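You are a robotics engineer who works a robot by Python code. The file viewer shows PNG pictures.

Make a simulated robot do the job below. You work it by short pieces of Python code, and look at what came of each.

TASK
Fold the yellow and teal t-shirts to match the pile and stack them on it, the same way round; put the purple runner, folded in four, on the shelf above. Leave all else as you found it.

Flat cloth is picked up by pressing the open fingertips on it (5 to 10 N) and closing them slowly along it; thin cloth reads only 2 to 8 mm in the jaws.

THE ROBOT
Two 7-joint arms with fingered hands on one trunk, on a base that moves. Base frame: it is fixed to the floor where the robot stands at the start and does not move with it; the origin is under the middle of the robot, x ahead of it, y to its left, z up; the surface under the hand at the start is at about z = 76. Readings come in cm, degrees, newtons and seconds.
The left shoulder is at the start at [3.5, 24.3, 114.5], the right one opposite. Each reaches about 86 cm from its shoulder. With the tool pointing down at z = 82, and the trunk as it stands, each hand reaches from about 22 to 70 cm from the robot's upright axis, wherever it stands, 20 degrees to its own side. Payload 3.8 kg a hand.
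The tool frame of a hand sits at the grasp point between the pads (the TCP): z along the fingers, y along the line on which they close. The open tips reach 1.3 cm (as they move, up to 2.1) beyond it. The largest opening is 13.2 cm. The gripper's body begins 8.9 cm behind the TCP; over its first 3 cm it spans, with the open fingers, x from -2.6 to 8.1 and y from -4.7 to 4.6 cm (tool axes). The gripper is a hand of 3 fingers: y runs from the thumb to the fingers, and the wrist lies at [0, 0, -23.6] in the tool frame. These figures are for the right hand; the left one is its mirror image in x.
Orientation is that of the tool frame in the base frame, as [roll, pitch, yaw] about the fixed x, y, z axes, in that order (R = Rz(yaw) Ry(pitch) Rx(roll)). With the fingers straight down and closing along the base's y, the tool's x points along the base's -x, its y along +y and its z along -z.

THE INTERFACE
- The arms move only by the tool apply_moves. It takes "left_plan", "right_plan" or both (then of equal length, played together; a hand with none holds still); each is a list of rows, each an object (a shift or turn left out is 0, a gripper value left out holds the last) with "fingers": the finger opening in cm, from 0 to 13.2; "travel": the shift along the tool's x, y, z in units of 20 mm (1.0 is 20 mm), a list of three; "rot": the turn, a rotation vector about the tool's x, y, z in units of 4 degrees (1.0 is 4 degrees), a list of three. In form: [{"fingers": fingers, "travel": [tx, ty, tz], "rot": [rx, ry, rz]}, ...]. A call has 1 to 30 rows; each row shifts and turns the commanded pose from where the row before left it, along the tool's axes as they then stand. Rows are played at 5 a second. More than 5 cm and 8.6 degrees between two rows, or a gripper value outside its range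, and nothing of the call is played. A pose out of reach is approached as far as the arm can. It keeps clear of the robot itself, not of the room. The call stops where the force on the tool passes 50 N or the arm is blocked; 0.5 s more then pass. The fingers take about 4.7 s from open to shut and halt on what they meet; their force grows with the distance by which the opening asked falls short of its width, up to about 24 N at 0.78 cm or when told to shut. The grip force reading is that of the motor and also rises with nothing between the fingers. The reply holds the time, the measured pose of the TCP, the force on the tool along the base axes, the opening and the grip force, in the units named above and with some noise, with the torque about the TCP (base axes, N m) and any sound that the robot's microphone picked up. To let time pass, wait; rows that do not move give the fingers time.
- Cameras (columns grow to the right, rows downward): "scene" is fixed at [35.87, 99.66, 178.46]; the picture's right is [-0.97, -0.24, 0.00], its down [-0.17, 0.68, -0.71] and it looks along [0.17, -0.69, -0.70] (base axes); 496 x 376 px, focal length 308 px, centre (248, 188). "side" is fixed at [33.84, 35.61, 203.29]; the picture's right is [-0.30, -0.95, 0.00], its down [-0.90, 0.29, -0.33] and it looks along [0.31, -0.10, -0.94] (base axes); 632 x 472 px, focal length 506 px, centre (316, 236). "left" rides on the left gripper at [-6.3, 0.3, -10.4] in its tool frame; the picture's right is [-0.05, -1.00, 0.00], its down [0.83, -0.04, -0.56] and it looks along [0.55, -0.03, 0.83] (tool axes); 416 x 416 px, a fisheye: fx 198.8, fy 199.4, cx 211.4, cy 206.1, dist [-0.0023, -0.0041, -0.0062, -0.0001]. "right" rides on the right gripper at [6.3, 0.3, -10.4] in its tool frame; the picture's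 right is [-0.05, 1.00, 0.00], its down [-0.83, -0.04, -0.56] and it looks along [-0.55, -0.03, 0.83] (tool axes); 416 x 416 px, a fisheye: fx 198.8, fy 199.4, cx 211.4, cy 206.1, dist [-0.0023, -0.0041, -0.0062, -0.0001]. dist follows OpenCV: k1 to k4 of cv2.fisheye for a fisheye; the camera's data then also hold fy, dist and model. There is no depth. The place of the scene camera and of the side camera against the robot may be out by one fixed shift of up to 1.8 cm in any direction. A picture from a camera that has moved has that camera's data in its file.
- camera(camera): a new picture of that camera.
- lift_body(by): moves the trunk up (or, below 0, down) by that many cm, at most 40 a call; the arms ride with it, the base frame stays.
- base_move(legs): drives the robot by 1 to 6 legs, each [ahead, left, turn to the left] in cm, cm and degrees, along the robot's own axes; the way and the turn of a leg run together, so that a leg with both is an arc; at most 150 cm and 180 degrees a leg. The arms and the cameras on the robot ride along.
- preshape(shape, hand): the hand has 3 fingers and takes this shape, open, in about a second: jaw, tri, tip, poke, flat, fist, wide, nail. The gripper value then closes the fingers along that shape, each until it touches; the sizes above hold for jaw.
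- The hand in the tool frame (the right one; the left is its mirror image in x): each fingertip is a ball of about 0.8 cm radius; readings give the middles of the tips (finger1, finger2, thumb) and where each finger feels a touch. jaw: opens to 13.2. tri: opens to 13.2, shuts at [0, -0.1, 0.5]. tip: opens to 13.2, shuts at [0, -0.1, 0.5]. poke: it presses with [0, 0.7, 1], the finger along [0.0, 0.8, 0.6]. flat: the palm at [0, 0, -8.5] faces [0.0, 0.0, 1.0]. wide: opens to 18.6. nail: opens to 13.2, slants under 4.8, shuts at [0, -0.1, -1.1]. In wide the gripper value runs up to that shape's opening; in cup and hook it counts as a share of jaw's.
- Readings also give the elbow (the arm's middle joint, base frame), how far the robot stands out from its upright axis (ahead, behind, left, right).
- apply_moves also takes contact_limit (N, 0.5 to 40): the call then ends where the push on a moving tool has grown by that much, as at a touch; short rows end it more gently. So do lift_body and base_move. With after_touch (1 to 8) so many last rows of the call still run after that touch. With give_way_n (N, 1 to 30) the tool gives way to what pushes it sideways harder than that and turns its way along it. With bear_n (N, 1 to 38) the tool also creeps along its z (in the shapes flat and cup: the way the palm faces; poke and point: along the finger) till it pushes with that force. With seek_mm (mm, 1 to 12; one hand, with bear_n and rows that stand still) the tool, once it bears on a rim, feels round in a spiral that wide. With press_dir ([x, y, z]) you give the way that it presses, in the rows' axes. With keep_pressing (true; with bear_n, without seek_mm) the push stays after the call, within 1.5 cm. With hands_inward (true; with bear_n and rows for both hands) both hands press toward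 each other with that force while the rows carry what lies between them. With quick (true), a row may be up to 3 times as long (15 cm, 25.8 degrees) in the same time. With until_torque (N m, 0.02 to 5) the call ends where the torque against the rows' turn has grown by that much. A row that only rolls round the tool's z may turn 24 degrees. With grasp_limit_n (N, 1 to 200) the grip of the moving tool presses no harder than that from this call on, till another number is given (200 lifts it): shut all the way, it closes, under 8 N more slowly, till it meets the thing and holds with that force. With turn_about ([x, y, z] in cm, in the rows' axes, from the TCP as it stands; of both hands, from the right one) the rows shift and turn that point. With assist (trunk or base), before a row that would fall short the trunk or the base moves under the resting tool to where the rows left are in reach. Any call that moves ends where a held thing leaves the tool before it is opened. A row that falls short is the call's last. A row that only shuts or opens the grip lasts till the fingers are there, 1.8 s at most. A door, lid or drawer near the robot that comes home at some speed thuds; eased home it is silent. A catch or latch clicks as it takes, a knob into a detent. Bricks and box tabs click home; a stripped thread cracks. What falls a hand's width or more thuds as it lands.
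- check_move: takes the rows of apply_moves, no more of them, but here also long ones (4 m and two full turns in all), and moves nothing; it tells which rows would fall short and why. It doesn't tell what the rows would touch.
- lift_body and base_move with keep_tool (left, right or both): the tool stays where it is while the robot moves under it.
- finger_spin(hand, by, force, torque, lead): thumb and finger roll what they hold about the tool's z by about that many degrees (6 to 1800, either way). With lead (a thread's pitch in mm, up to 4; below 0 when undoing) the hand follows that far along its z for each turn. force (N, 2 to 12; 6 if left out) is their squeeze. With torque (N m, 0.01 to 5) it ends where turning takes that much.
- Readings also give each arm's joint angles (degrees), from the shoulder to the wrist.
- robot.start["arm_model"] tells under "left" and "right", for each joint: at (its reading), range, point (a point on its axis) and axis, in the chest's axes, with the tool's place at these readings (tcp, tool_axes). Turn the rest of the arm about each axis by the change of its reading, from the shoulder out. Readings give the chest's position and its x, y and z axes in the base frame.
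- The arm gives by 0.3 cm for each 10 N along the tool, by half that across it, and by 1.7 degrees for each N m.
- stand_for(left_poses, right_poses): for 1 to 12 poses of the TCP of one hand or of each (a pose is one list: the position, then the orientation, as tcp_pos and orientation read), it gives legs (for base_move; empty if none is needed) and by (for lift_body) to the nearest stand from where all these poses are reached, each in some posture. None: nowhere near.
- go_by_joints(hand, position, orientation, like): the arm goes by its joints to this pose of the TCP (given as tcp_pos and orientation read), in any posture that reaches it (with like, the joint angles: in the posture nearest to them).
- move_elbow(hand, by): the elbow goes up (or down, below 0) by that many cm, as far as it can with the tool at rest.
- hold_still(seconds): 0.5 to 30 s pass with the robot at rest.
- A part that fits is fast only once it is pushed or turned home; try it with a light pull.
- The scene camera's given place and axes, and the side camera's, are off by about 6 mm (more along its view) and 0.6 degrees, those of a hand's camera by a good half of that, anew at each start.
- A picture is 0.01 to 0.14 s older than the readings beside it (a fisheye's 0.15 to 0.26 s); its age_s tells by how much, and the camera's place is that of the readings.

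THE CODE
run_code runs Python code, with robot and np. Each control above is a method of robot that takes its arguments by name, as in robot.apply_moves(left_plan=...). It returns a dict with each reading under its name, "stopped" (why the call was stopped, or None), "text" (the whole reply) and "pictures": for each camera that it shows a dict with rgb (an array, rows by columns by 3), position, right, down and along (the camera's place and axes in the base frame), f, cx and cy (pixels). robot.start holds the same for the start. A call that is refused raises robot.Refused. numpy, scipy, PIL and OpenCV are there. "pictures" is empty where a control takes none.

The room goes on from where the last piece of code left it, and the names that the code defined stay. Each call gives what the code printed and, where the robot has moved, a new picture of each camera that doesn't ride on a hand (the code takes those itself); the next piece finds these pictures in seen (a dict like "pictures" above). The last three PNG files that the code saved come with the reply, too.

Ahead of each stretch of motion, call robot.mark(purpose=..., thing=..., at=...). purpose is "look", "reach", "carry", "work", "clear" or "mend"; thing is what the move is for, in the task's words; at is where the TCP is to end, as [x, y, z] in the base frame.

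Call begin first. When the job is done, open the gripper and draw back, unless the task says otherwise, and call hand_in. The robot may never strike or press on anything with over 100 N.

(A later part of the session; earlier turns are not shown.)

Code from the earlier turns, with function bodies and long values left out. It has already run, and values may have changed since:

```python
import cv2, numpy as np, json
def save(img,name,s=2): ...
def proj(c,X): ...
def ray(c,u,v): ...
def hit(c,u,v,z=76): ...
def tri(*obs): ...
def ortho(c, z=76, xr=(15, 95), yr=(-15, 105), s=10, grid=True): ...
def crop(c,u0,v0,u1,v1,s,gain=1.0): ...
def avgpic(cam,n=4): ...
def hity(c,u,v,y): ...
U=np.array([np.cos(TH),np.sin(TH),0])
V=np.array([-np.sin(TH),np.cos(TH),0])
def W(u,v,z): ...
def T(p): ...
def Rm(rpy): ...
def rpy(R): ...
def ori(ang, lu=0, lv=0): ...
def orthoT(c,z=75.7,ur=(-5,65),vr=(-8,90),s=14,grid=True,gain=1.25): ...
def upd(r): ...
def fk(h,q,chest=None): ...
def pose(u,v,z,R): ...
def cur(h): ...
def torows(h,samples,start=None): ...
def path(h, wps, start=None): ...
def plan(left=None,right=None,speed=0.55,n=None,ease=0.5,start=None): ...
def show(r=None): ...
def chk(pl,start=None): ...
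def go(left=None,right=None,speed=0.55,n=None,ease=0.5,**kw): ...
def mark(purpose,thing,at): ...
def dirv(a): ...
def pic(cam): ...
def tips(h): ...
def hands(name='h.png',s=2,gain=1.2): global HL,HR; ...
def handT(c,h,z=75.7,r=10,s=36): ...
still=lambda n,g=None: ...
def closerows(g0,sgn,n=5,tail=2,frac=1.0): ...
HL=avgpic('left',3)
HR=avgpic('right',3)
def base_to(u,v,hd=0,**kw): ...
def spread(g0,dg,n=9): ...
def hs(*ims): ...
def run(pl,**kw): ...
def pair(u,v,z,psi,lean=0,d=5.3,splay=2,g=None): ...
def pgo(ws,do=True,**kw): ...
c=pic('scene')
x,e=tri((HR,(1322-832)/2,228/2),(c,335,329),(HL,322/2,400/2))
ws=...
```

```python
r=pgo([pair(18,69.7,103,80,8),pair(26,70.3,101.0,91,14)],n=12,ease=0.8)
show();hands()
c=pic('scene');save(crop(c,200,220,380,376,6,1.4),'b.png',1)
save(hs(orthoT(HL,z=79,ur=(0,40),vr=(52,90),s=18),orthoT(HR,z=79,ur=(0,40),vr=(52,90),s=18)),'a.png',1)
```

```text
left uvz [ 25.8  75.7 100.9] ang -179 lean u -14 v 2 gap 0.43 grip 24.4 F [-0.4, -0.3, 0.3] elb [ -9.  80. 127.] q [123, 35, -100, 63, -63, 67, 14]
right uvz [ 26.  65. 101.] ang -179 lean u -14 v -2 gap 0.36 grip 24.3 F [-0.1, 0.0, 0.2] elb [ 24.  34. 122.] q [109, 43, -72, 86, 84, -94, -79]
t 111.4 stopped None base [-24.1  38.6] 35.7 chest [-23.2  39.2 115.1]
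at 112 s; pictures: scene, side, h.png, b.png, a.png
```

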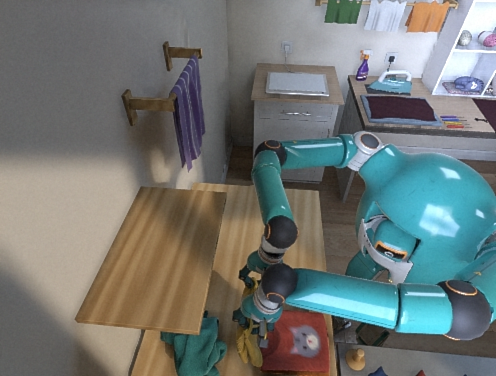

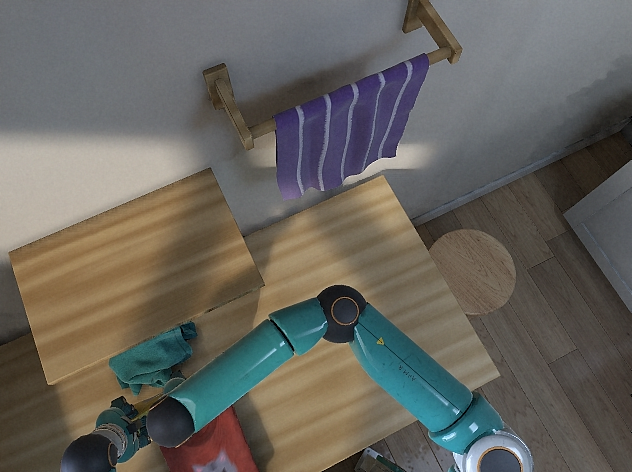

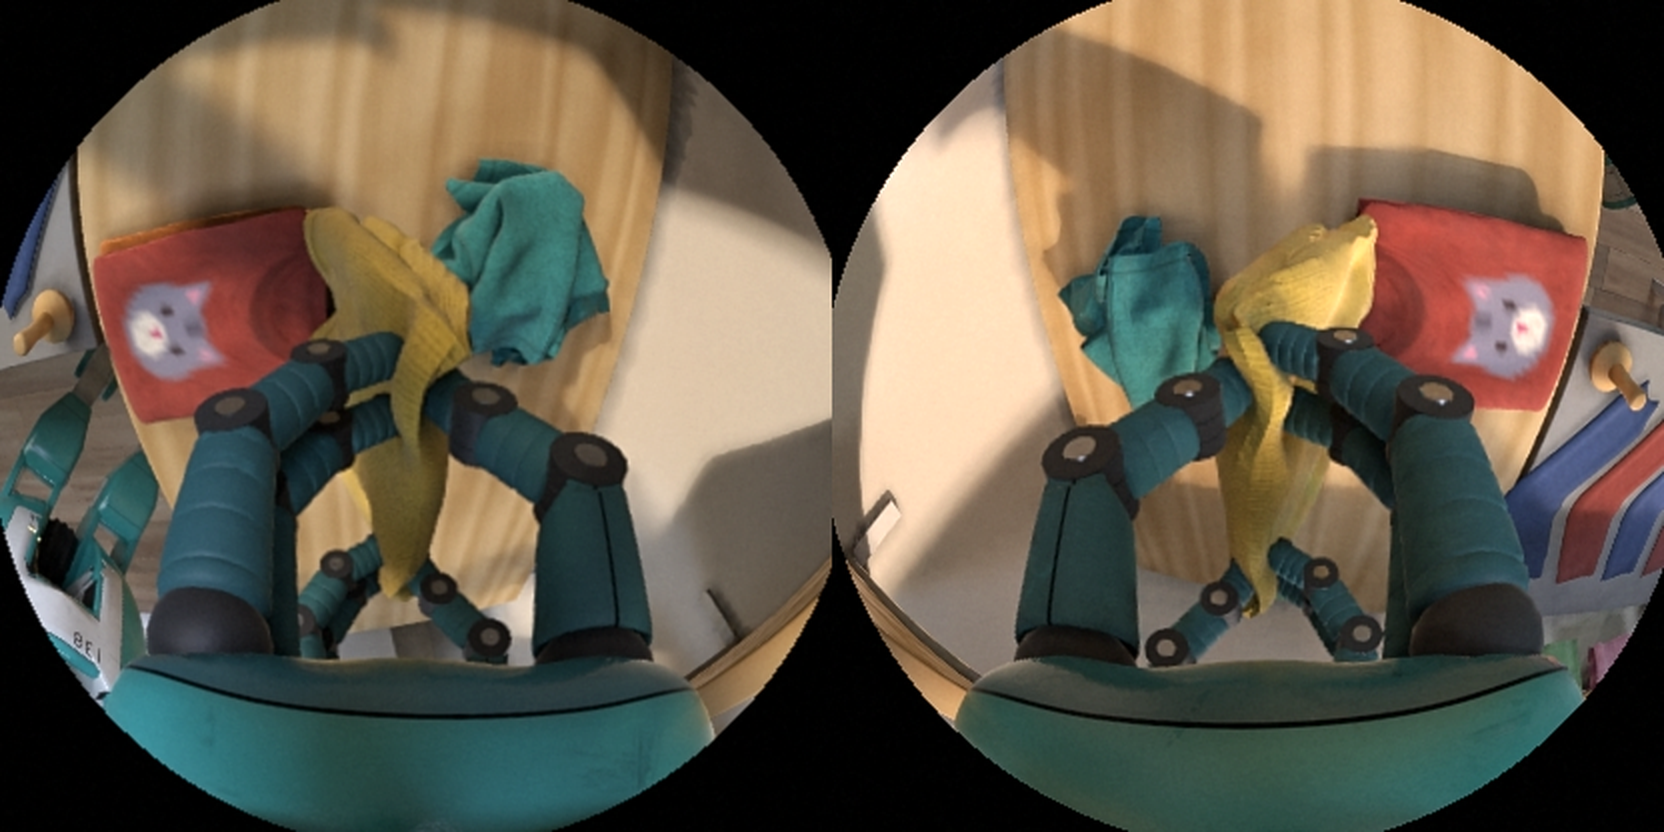

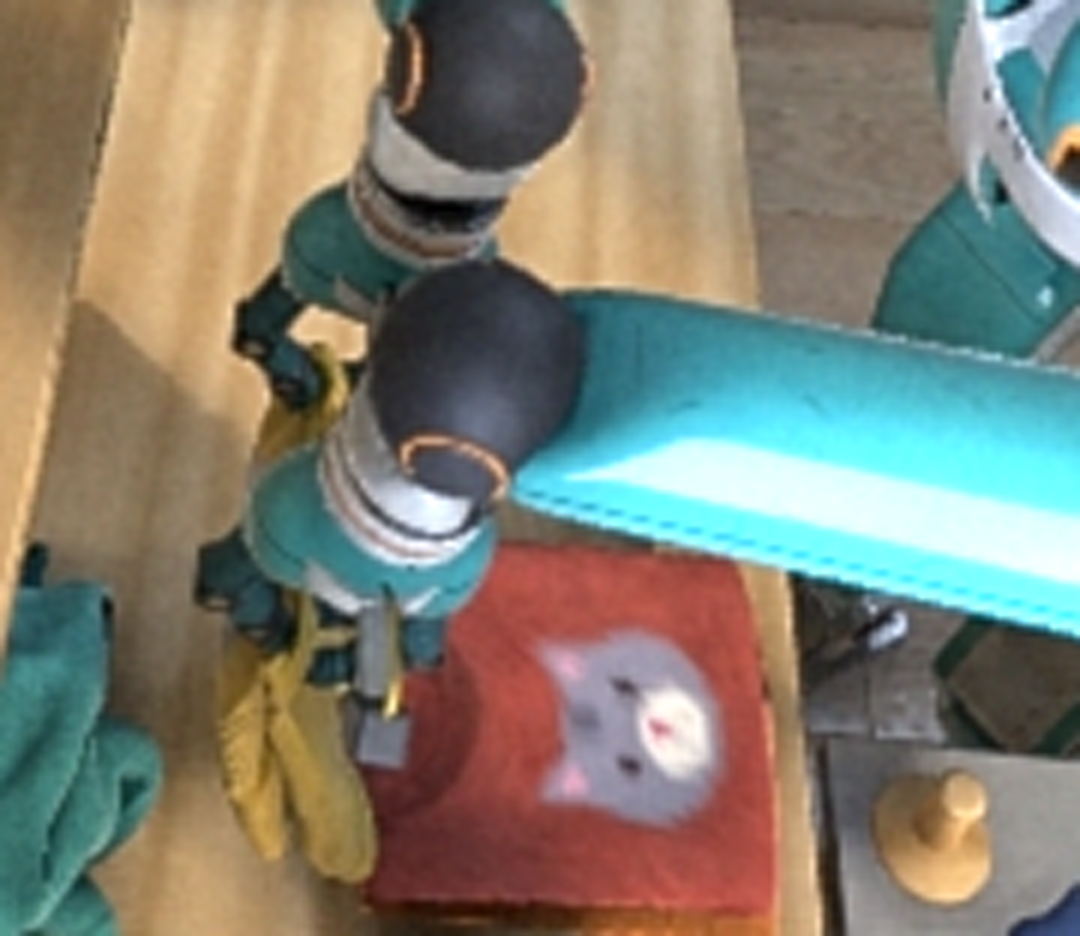

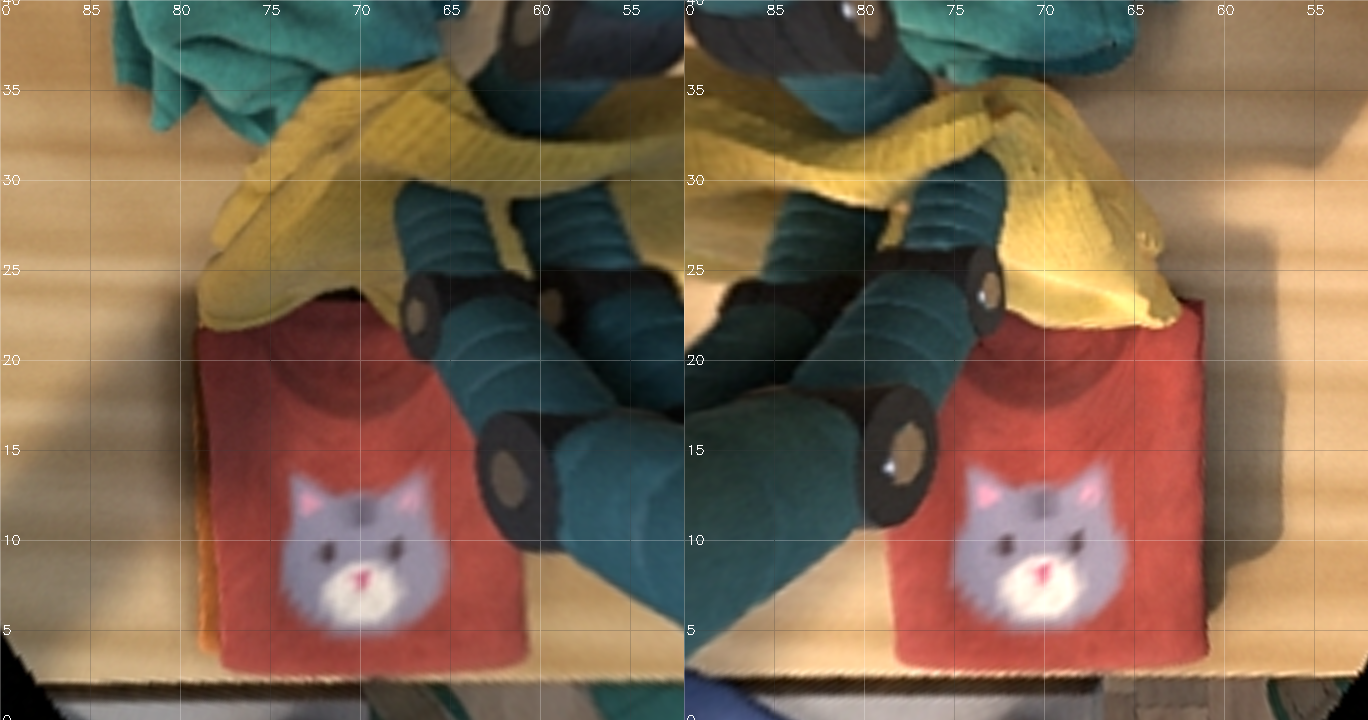

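```python
r=pgo([pair(26.5,70.0,99.4,91,15),pair(20.5,70,98,91,20),pair(13.8,69.9,94.2,91,27),pair(9.3,69.8,89.5,91,31)],n=15,ease=0.5)
show();hands()
c=pic('scene');save(crop(c,200,220,380,376,6,1.4),'b.png',1)
save(hs(orthoT(HL,z=79.5,ur=(-5,35),vr=(52,90),s=18),orthoT(HR,z=79.5,ur=(-5,35),vr=(52,90),s=18)),'a.png',1)
```

```text
left uvz [ 9.3 74.9 89.6] ang -178 lean u -31 v 2 gap 0.47 grip 23.6 F [-0.6, -0.5, 1.0] elb [-23.  90. 127.] q [119, 64, -116, 124, -122, 35, 68]
right uvz [ 9.3 64.4 89.5] ang -179 lean u -31 v -3 gap 0.36 grip 24.4 F [0.1, 0.9, 0.1] elb [ 18.  44. 118.] q [109, 22, -89, 108, 69, -98, -37]
t 116.7 stopped None base [-24.1  38.6] 35.7 chest [-23.3  39.2 115.2]
at 117 s; pictures: scene, side, h.png, b.png, a.png
```

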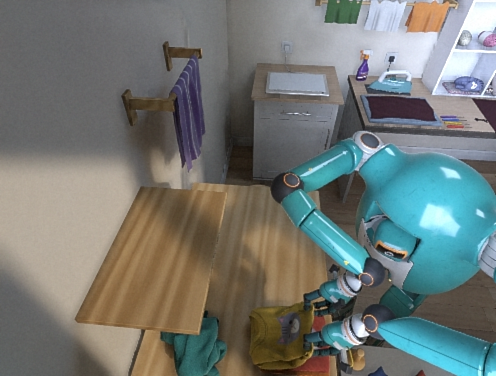

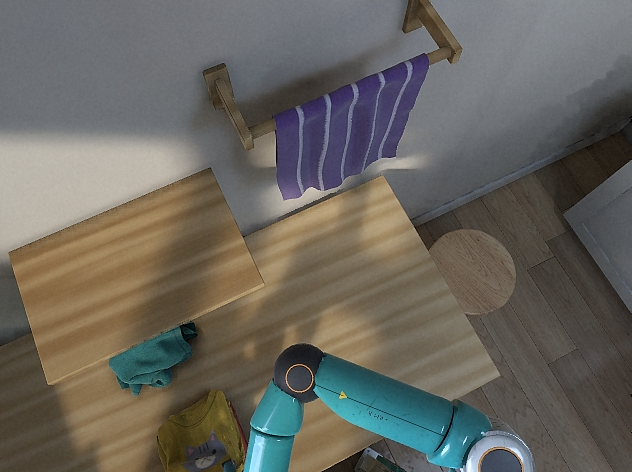

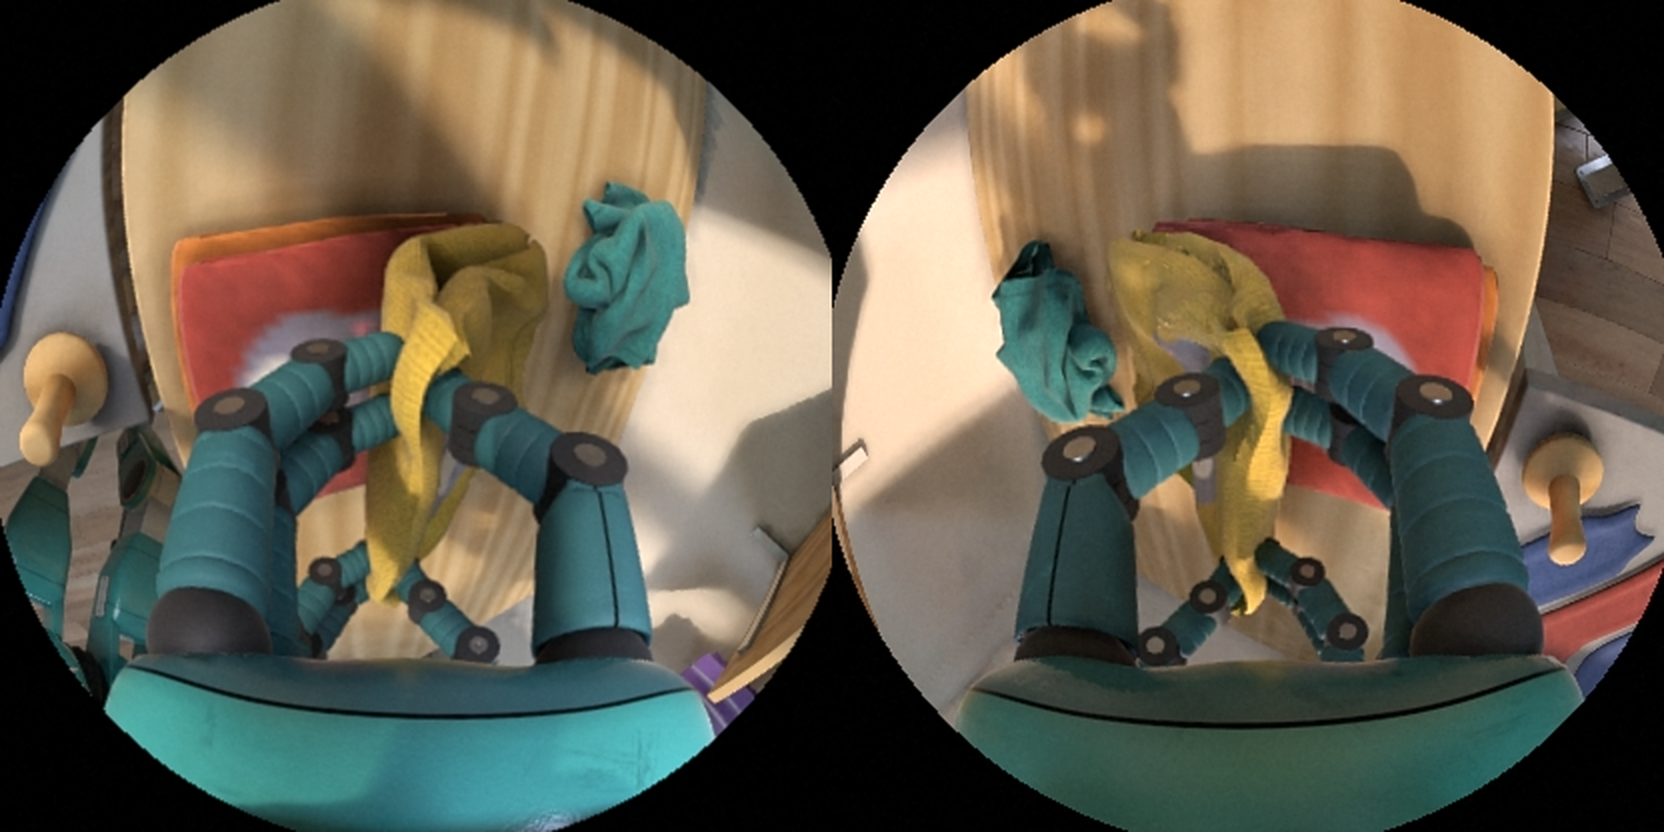

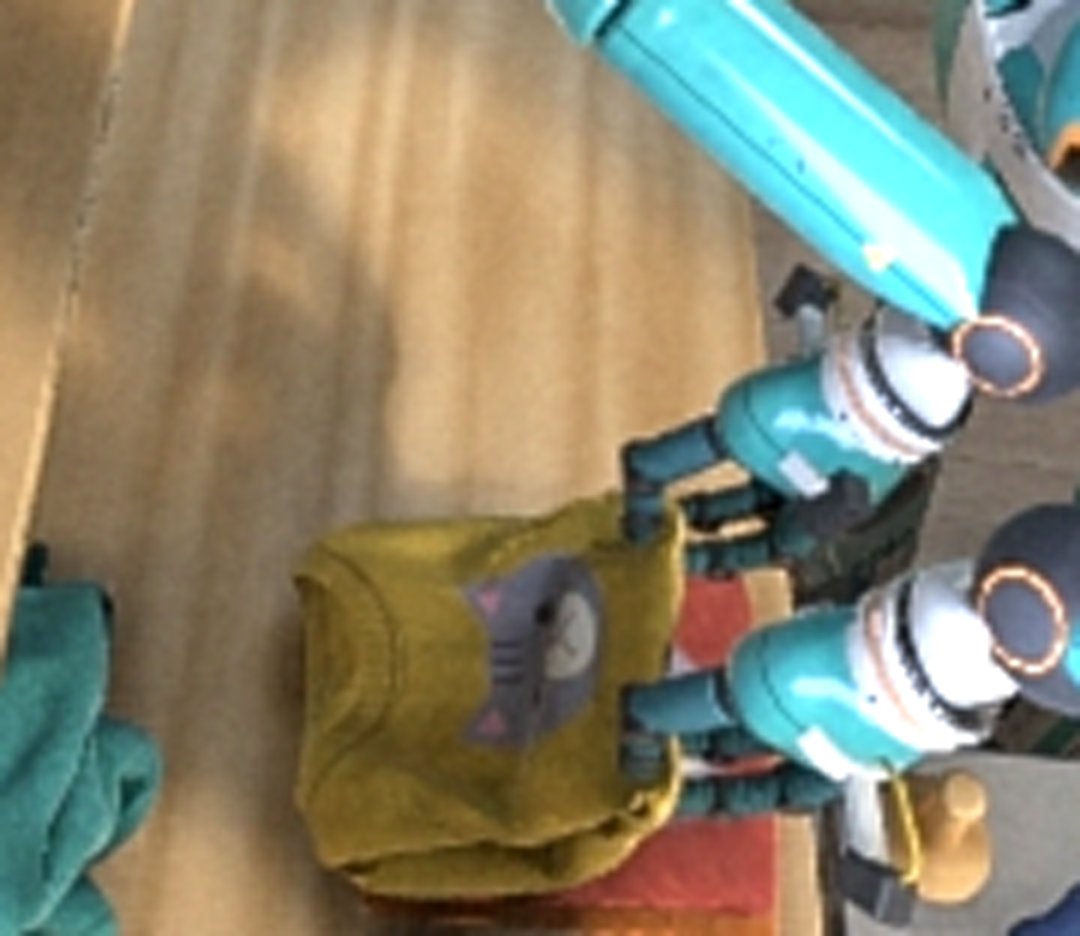

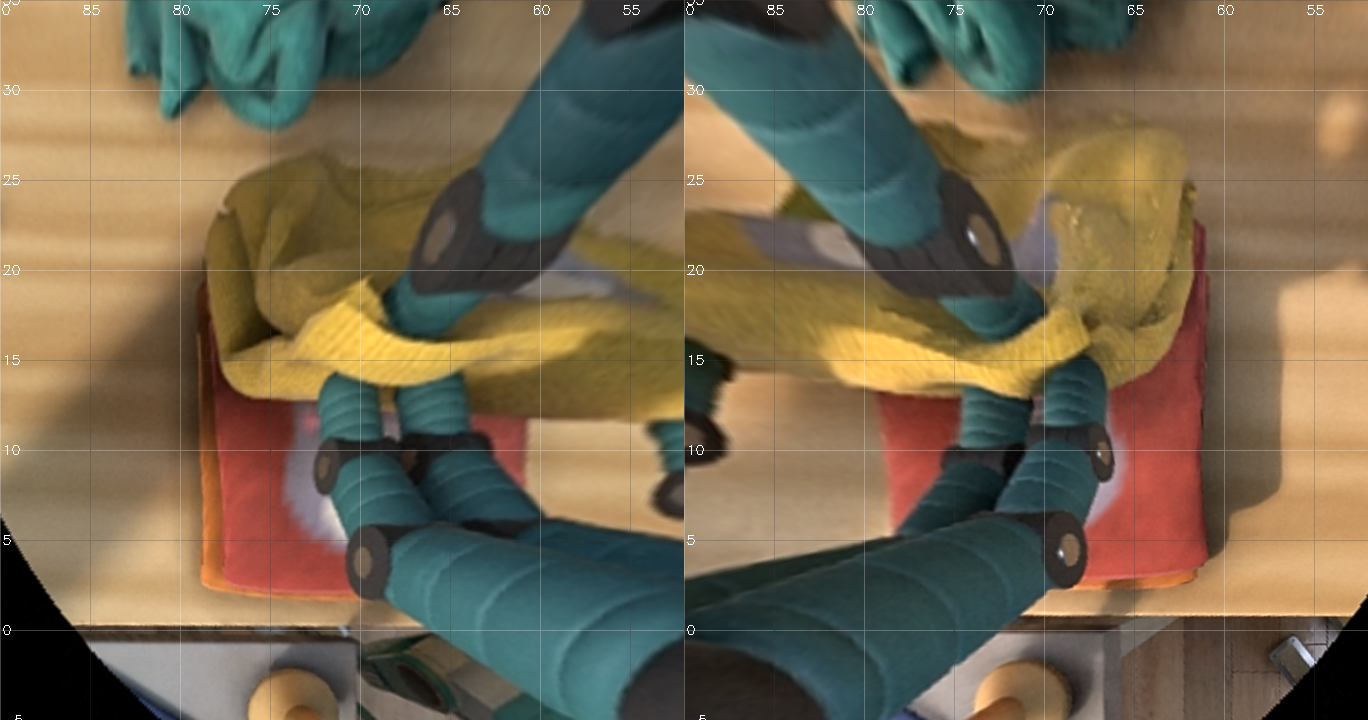

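```python
x,e=tri((HL,38/2,443/2),(HR,(1568-832)/2,548/2),(c,200+962/6,220+793/6));PEG=T(x);print(PEG,e)
x,e=tri((HL,65/2,380/2),(HR,(1564-832)/2,473/2),(c,200+932/6,220+840/6));print(T(x),e)
def handpts(p,R,h,g=0):
    sx=1 if h=='right' else -1
    L=[]
    for x in(-1.2,1.2):
        for (y,z) in[(g/2+0.8,0.3),(g/2+2.8,-1.5),(g/4+4.6,-4.2),(g/8+4.2,-6.5),(3.6,-9),(3.6,-12)]:L.append([x,y,z])
    return np.array([p+R@np.array(a) for a in L])
for u,ln in[(3.8,35),(4.2,28),(4.2,24)]:
    w=pair(u,69.7,82.4,91,ln)[0]
    print(u,ln,min(np.linalg.norm(T(a)-PEG) for a in handpts(w[0],w[1],'left',3))-2.1)
```

```text
[-5.66559418 73.21305241 83.        ] [0.3, 0.13, 0.31]
[-5.68020249 73.11412517 76.8       ] [0.51, 0.17, 0.53]
3.8 35 0.5548793817333459
4.2 28 1.1031609265981408
4.2 24 1.3220747818349192
at 117 s; pictures: none, as the robot has not moved
```

```python
r=pgo([pair(6.0,69.8,85.5,91,29),pair(4.3,69.8,82.2,91,27)],n=7,ease=0.7)
show();hands()
c=pic('scene');save(crop(c,220,260,380,376,7,1.4),'b.png',1)
save(orthoT(pic('side'),z=80,ur=(0,35),vr=(52,90),s=18),'a.png',1)
```

```text
left uvz [ 4.2 75.2 82.3] ang -179 lean u -27 v 1 gap 0.47 grip 24.1 F [-0.1, -1.6, 3.4] elb [-24.  91. 122.] q [108, 65, -118, 126, -136, 37, 75]
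right uvz [ 4.5 64.5 82.3] ang -180 lean u -27 v -3 gap 0.36 grip 24.1 F [0.9, 2.0, 2.1] elb [ 16.  46. 112.] q [102, 15, -93, 104, 64, -95, -31]
t 119.4 stopped None base [-24.1  38.6] 35.7 chest [-23.3  39.1 115.2]
at 121 s; pictures: scene, side, h.png, b.png, a.png
```

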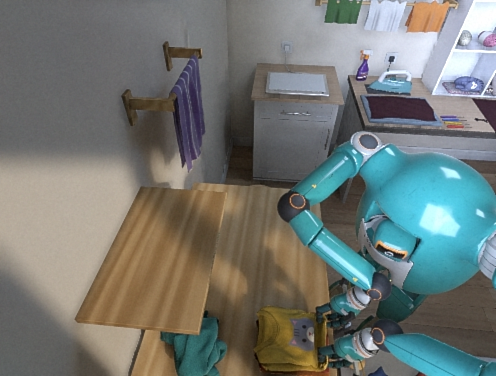

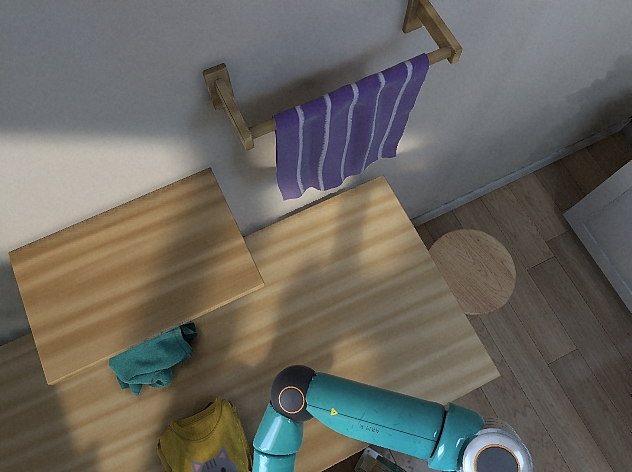

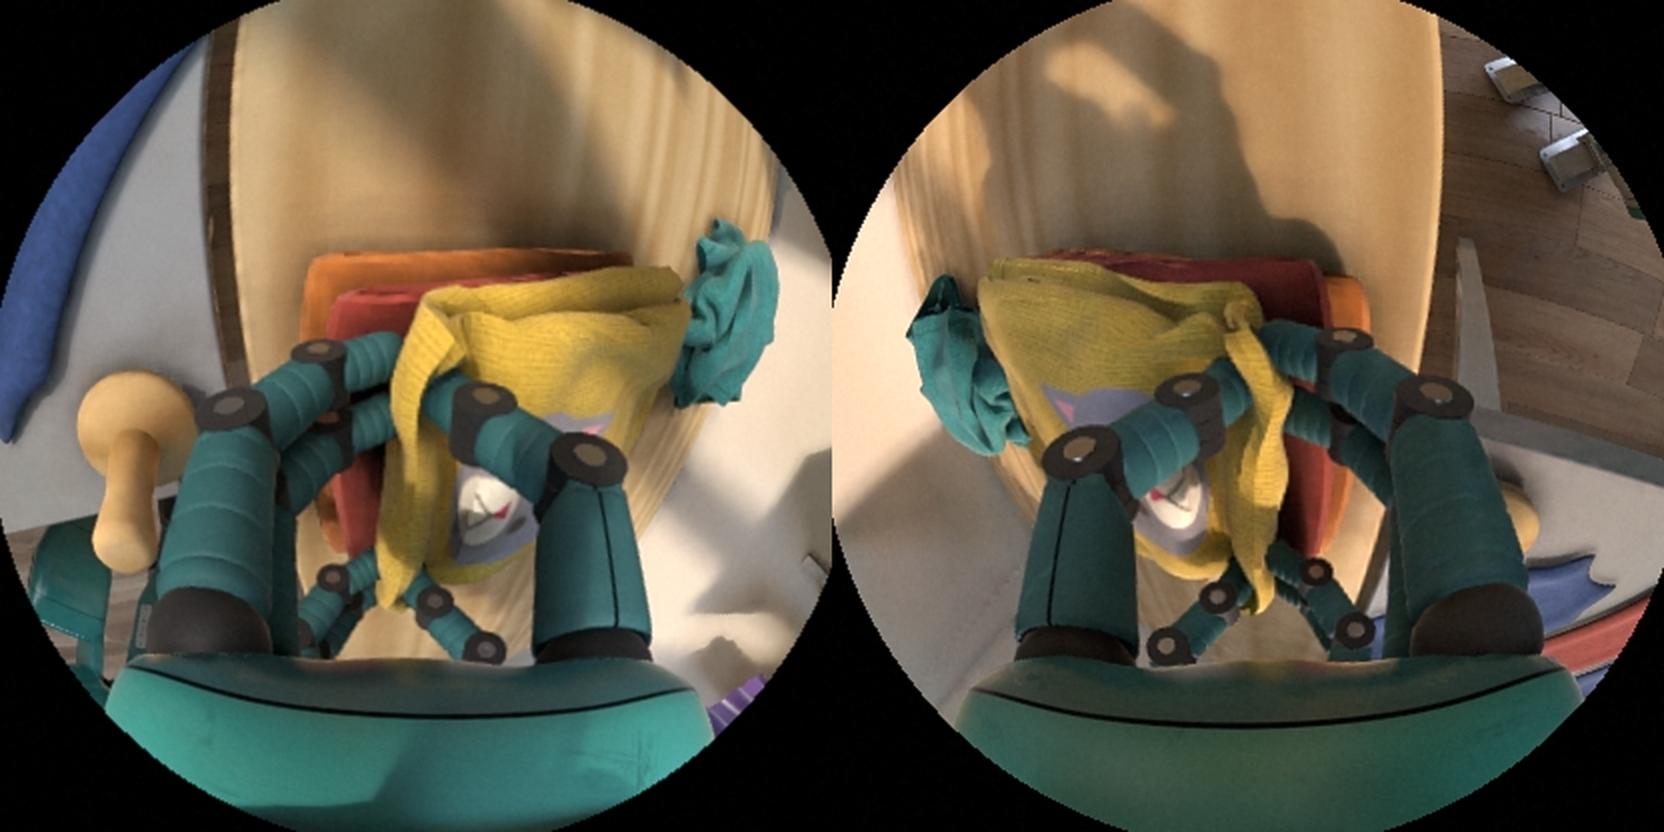

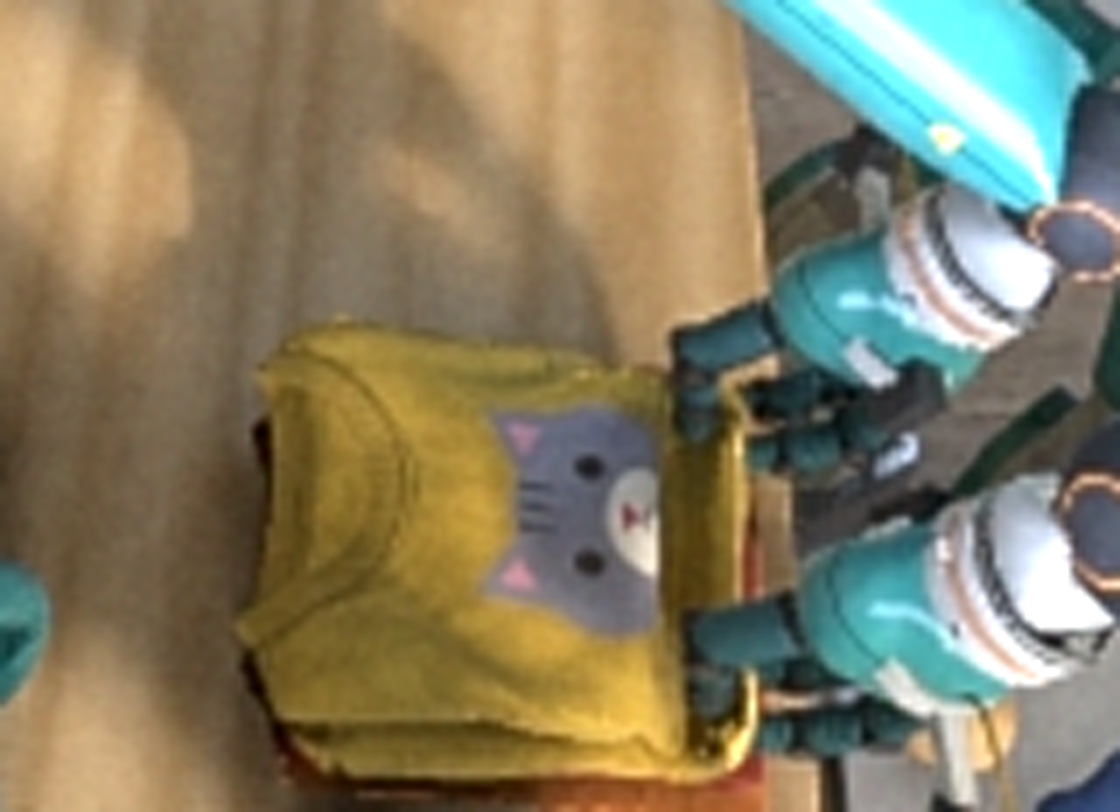

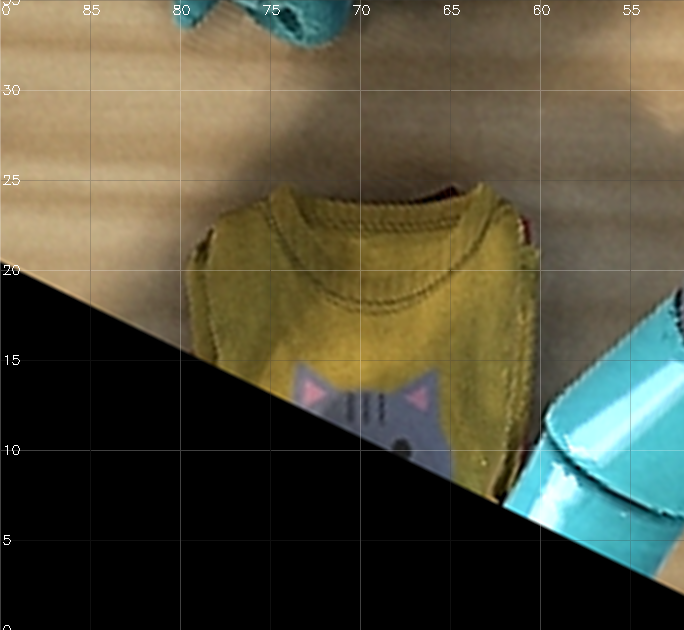

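```python
mark('clear','yellow t-shirt',W(5,75,90))
r=pgo([pair(5.1,69.8,82.9,91,25,d=5.2,g=2.4)],n=3,ease=0)
r=upd(robot.apply_moves(left_plan=still(1,2.4),right_plan=still(1,2.4)))
r=pgo([pair(4.2,69.8,85.0,91,17,d=5.2,g=2.4),pair(3.6,69.8,88,91,8,d=5.2,g=2.4)],n=6,ease=0.4)
show();hands()
c=pic('scene');save(crop(c,220,260,380,376,7,1.4),'b.png',1)
```

```text
STOP stopped in row 5 (right hand): the held thing left the tool; the commanded pose is now the measured one
left uvz [ 3.7 75.1 86.4] ang -179 lean u -12 v 2 gap 2.63 grip 0.1 F [-0.3, 0.1, 0.5] elb [-20.  88. 129.] q [125, 58, -125, 120, -93, 38, 49]
right uvz [ 3.9 64.6 86.5] ang -179 lean u -12 v -2 gap 2.3 grip 0.1 F [-0.1, -0.2, 0.4] elb [ 20.  42. 114.] q [101, 24, -82, 106, 75, -90, -41]
t 124.0 stopped stopped in row 5 (right hand): the held thing left the tool; the commanded pose is now the measured one base [-24.1  38.6] 35.7 chest [-23.3  39.2 115.2]
at 124 s; pictures: scene, side, h.png, b.png
```

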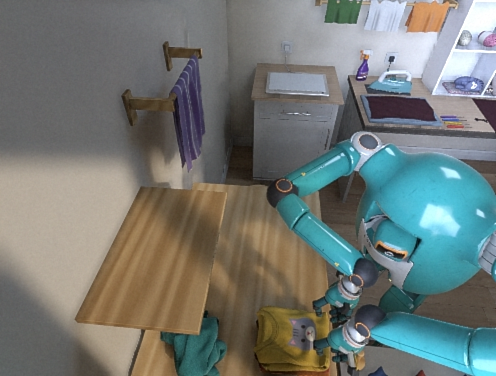

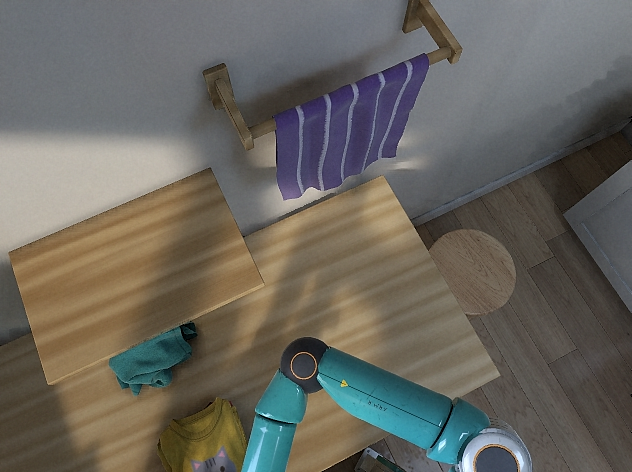

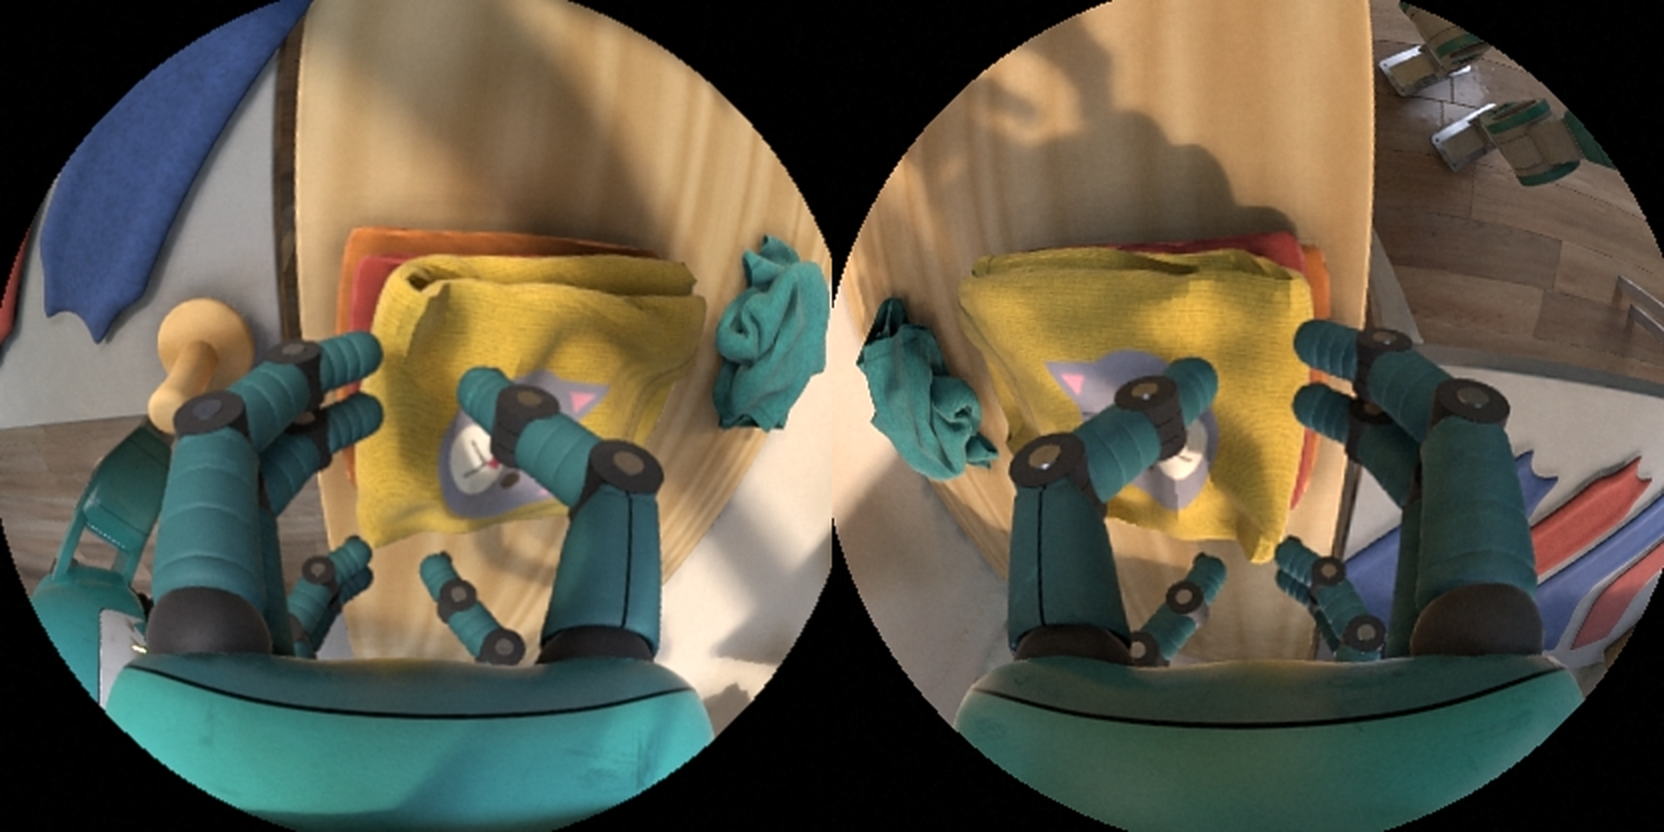

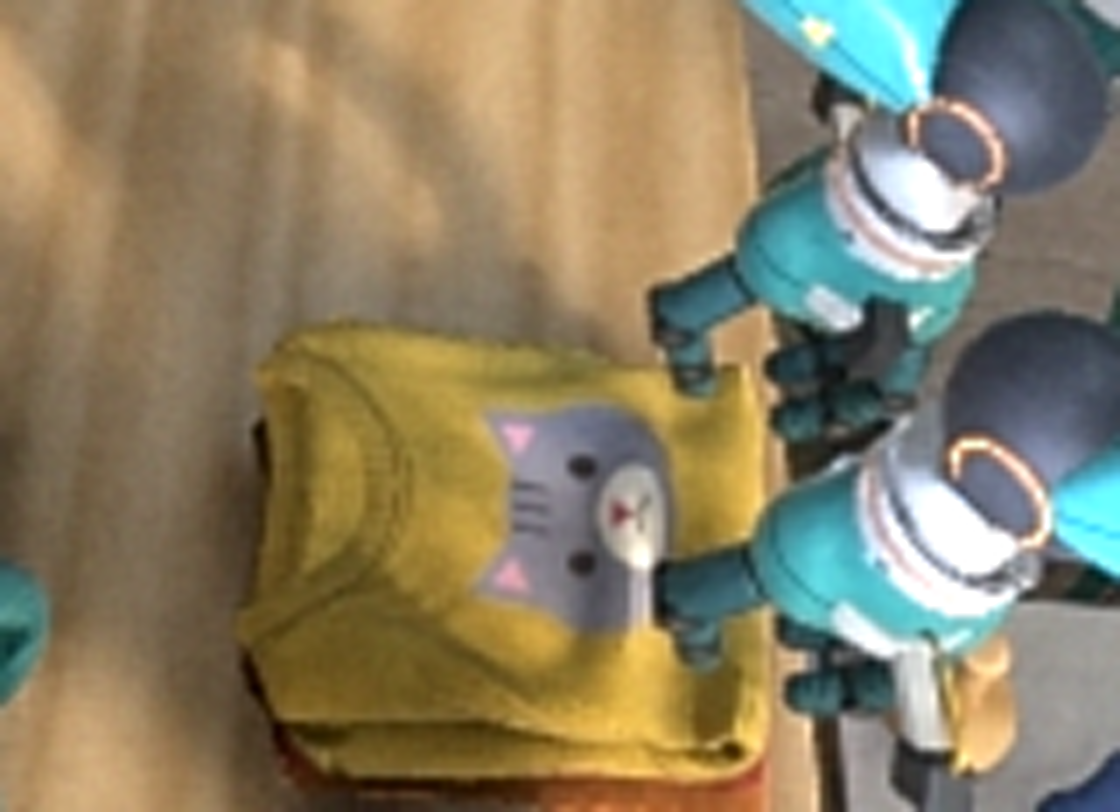

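```python
def TT(*o):
    x,e=tri(*o);return T(x).round(1),e
print('near R',TT((HL,365/2,546/2),(HR,(1305-832)/2,272/2),(c,220+742/7,260+368/7)))
print('near L',TT((HL,410/2,283/2),(HR,(1262-832)/2,560/2),(c,220+765/7,260+742/7)))
s=pic('side')
print('ear L',TT((HL,580/2,401/2),(c,220+513/7,260+574/7)))
print('ear R',TT((HR,(1072-832)/2,382/2),(c,220+518/7,260+436/7)))
print('nose',TT((HL,492/2,464/2),(c,220+621/7,260+513/7)))
save(orthoT(s,z=81,ur=(0,35),vr=(52,90),s=18),'a.png',1)
```

```text
near R (array([ 2.6, 62.1, 82.1]), [0.55, 0.24, 0.42])
near L (array([ 3.9, 78. , 83.8]), [0.26, 0.57, 0.39])
ear L (array([13.2, 72. , 82.4]), [0.35, 0.35])
ear R (array([13.3, 66.9, 83.5]), [0.21, 0.21])
nose (array([ 8.5, 69.4, 83.4]), [0.46, 0.46])
at 124 s; pictures: a.png
```

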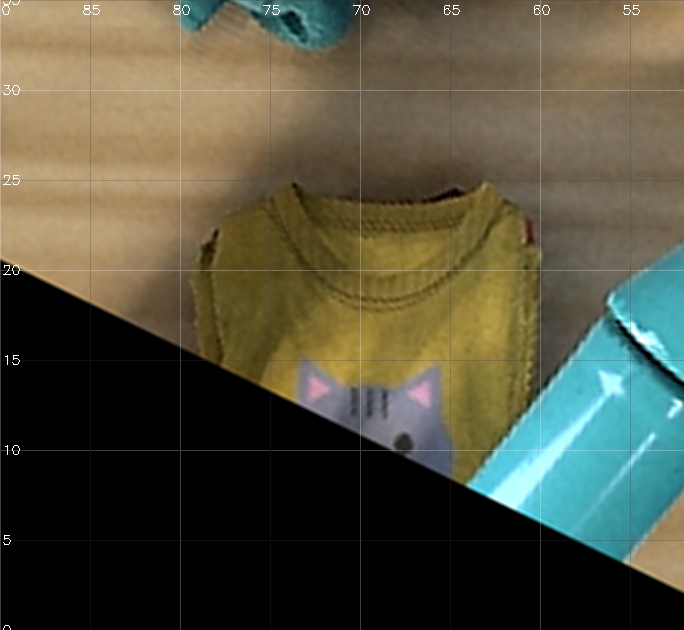

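```python
mark('work','yellow t-shirt',W(9.7,74.8,81.5))
r=pgo([pair(8.5,69.8,87,91,2,d=5.0,splay=2,g=8.5),pair(9.7,69.8,85.6,91,0,d=4.9,splay=2,g=8.5)],n=9,ease=0.5)
r=pgo([pair(9.7,69.8,80.3,91,0,d=4.9,splay=2,g=8.5)],n=8,ease=0,contact_limit=6)
show();hands('g.png')
r=pgo([pair(9.7,69.8,88,91,0,d=5.2,splay=2,g=8.5)],n=4,ease=0.5)
show();hands()
c=pic('scene');save(crop(c,220,260,380,376,7,1.4),'b.png',1)
```

```text
STOP stopped in row 6 (right hand): the force on the tool changed by as much as was asked; the commanded pose now lies on the row's line, as far along as the tool got
left uvz [ 9.5 74.6 82.5] ang -179 lean u 0 v 2 gap 8.17 grip 0.1 F [0.3, 0.0, 2.1] elb [-13.  85. 124.] q [116, 43, -117, 94, -71, 51, 29]
right uvz [ 9.7 65.  82.8] ang -179 lean u -0 v -2 gap 8.42 grip 0.0 F [0.4, -0.9, 4.0] elb [ 22.  37. 111.] q [93, 32, -79, 97, 79, -81, -60]
t 128.4 stopped stopped in row 6 (right hand): the force on the tool changed by as much as was asked; the commanded pose now lies on the row's line, as far along as the tool got base [-24.1  38.6] 35.7 chest [-23.3  39.1 115.2]
left uvz [ 9.6 75.1 88. ] ang -179 lean u -0 v 2 gap 8.46 grip 0.1 F [0.0, -0.1, -0.1] elb [-15.  85. 127.] q [121, 47, -115, 96, -68, 56, 27]
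right uvz [ 9.8 64.6 87.9] ang -179 lean u 0 v -2 gap 8.6 grip 0.1 F [-0.1, -0.4, 0.3] elb [ 23.  37. 113.] q [96, 34, -75, 100, 84, -85, -59]
t 129.7 stopped None base [-24.1  38.6] 35.7 chest [-23.3  39.2 115.2]
at 130 s; pictures: scene, side, g.png, h.png, b.png
```

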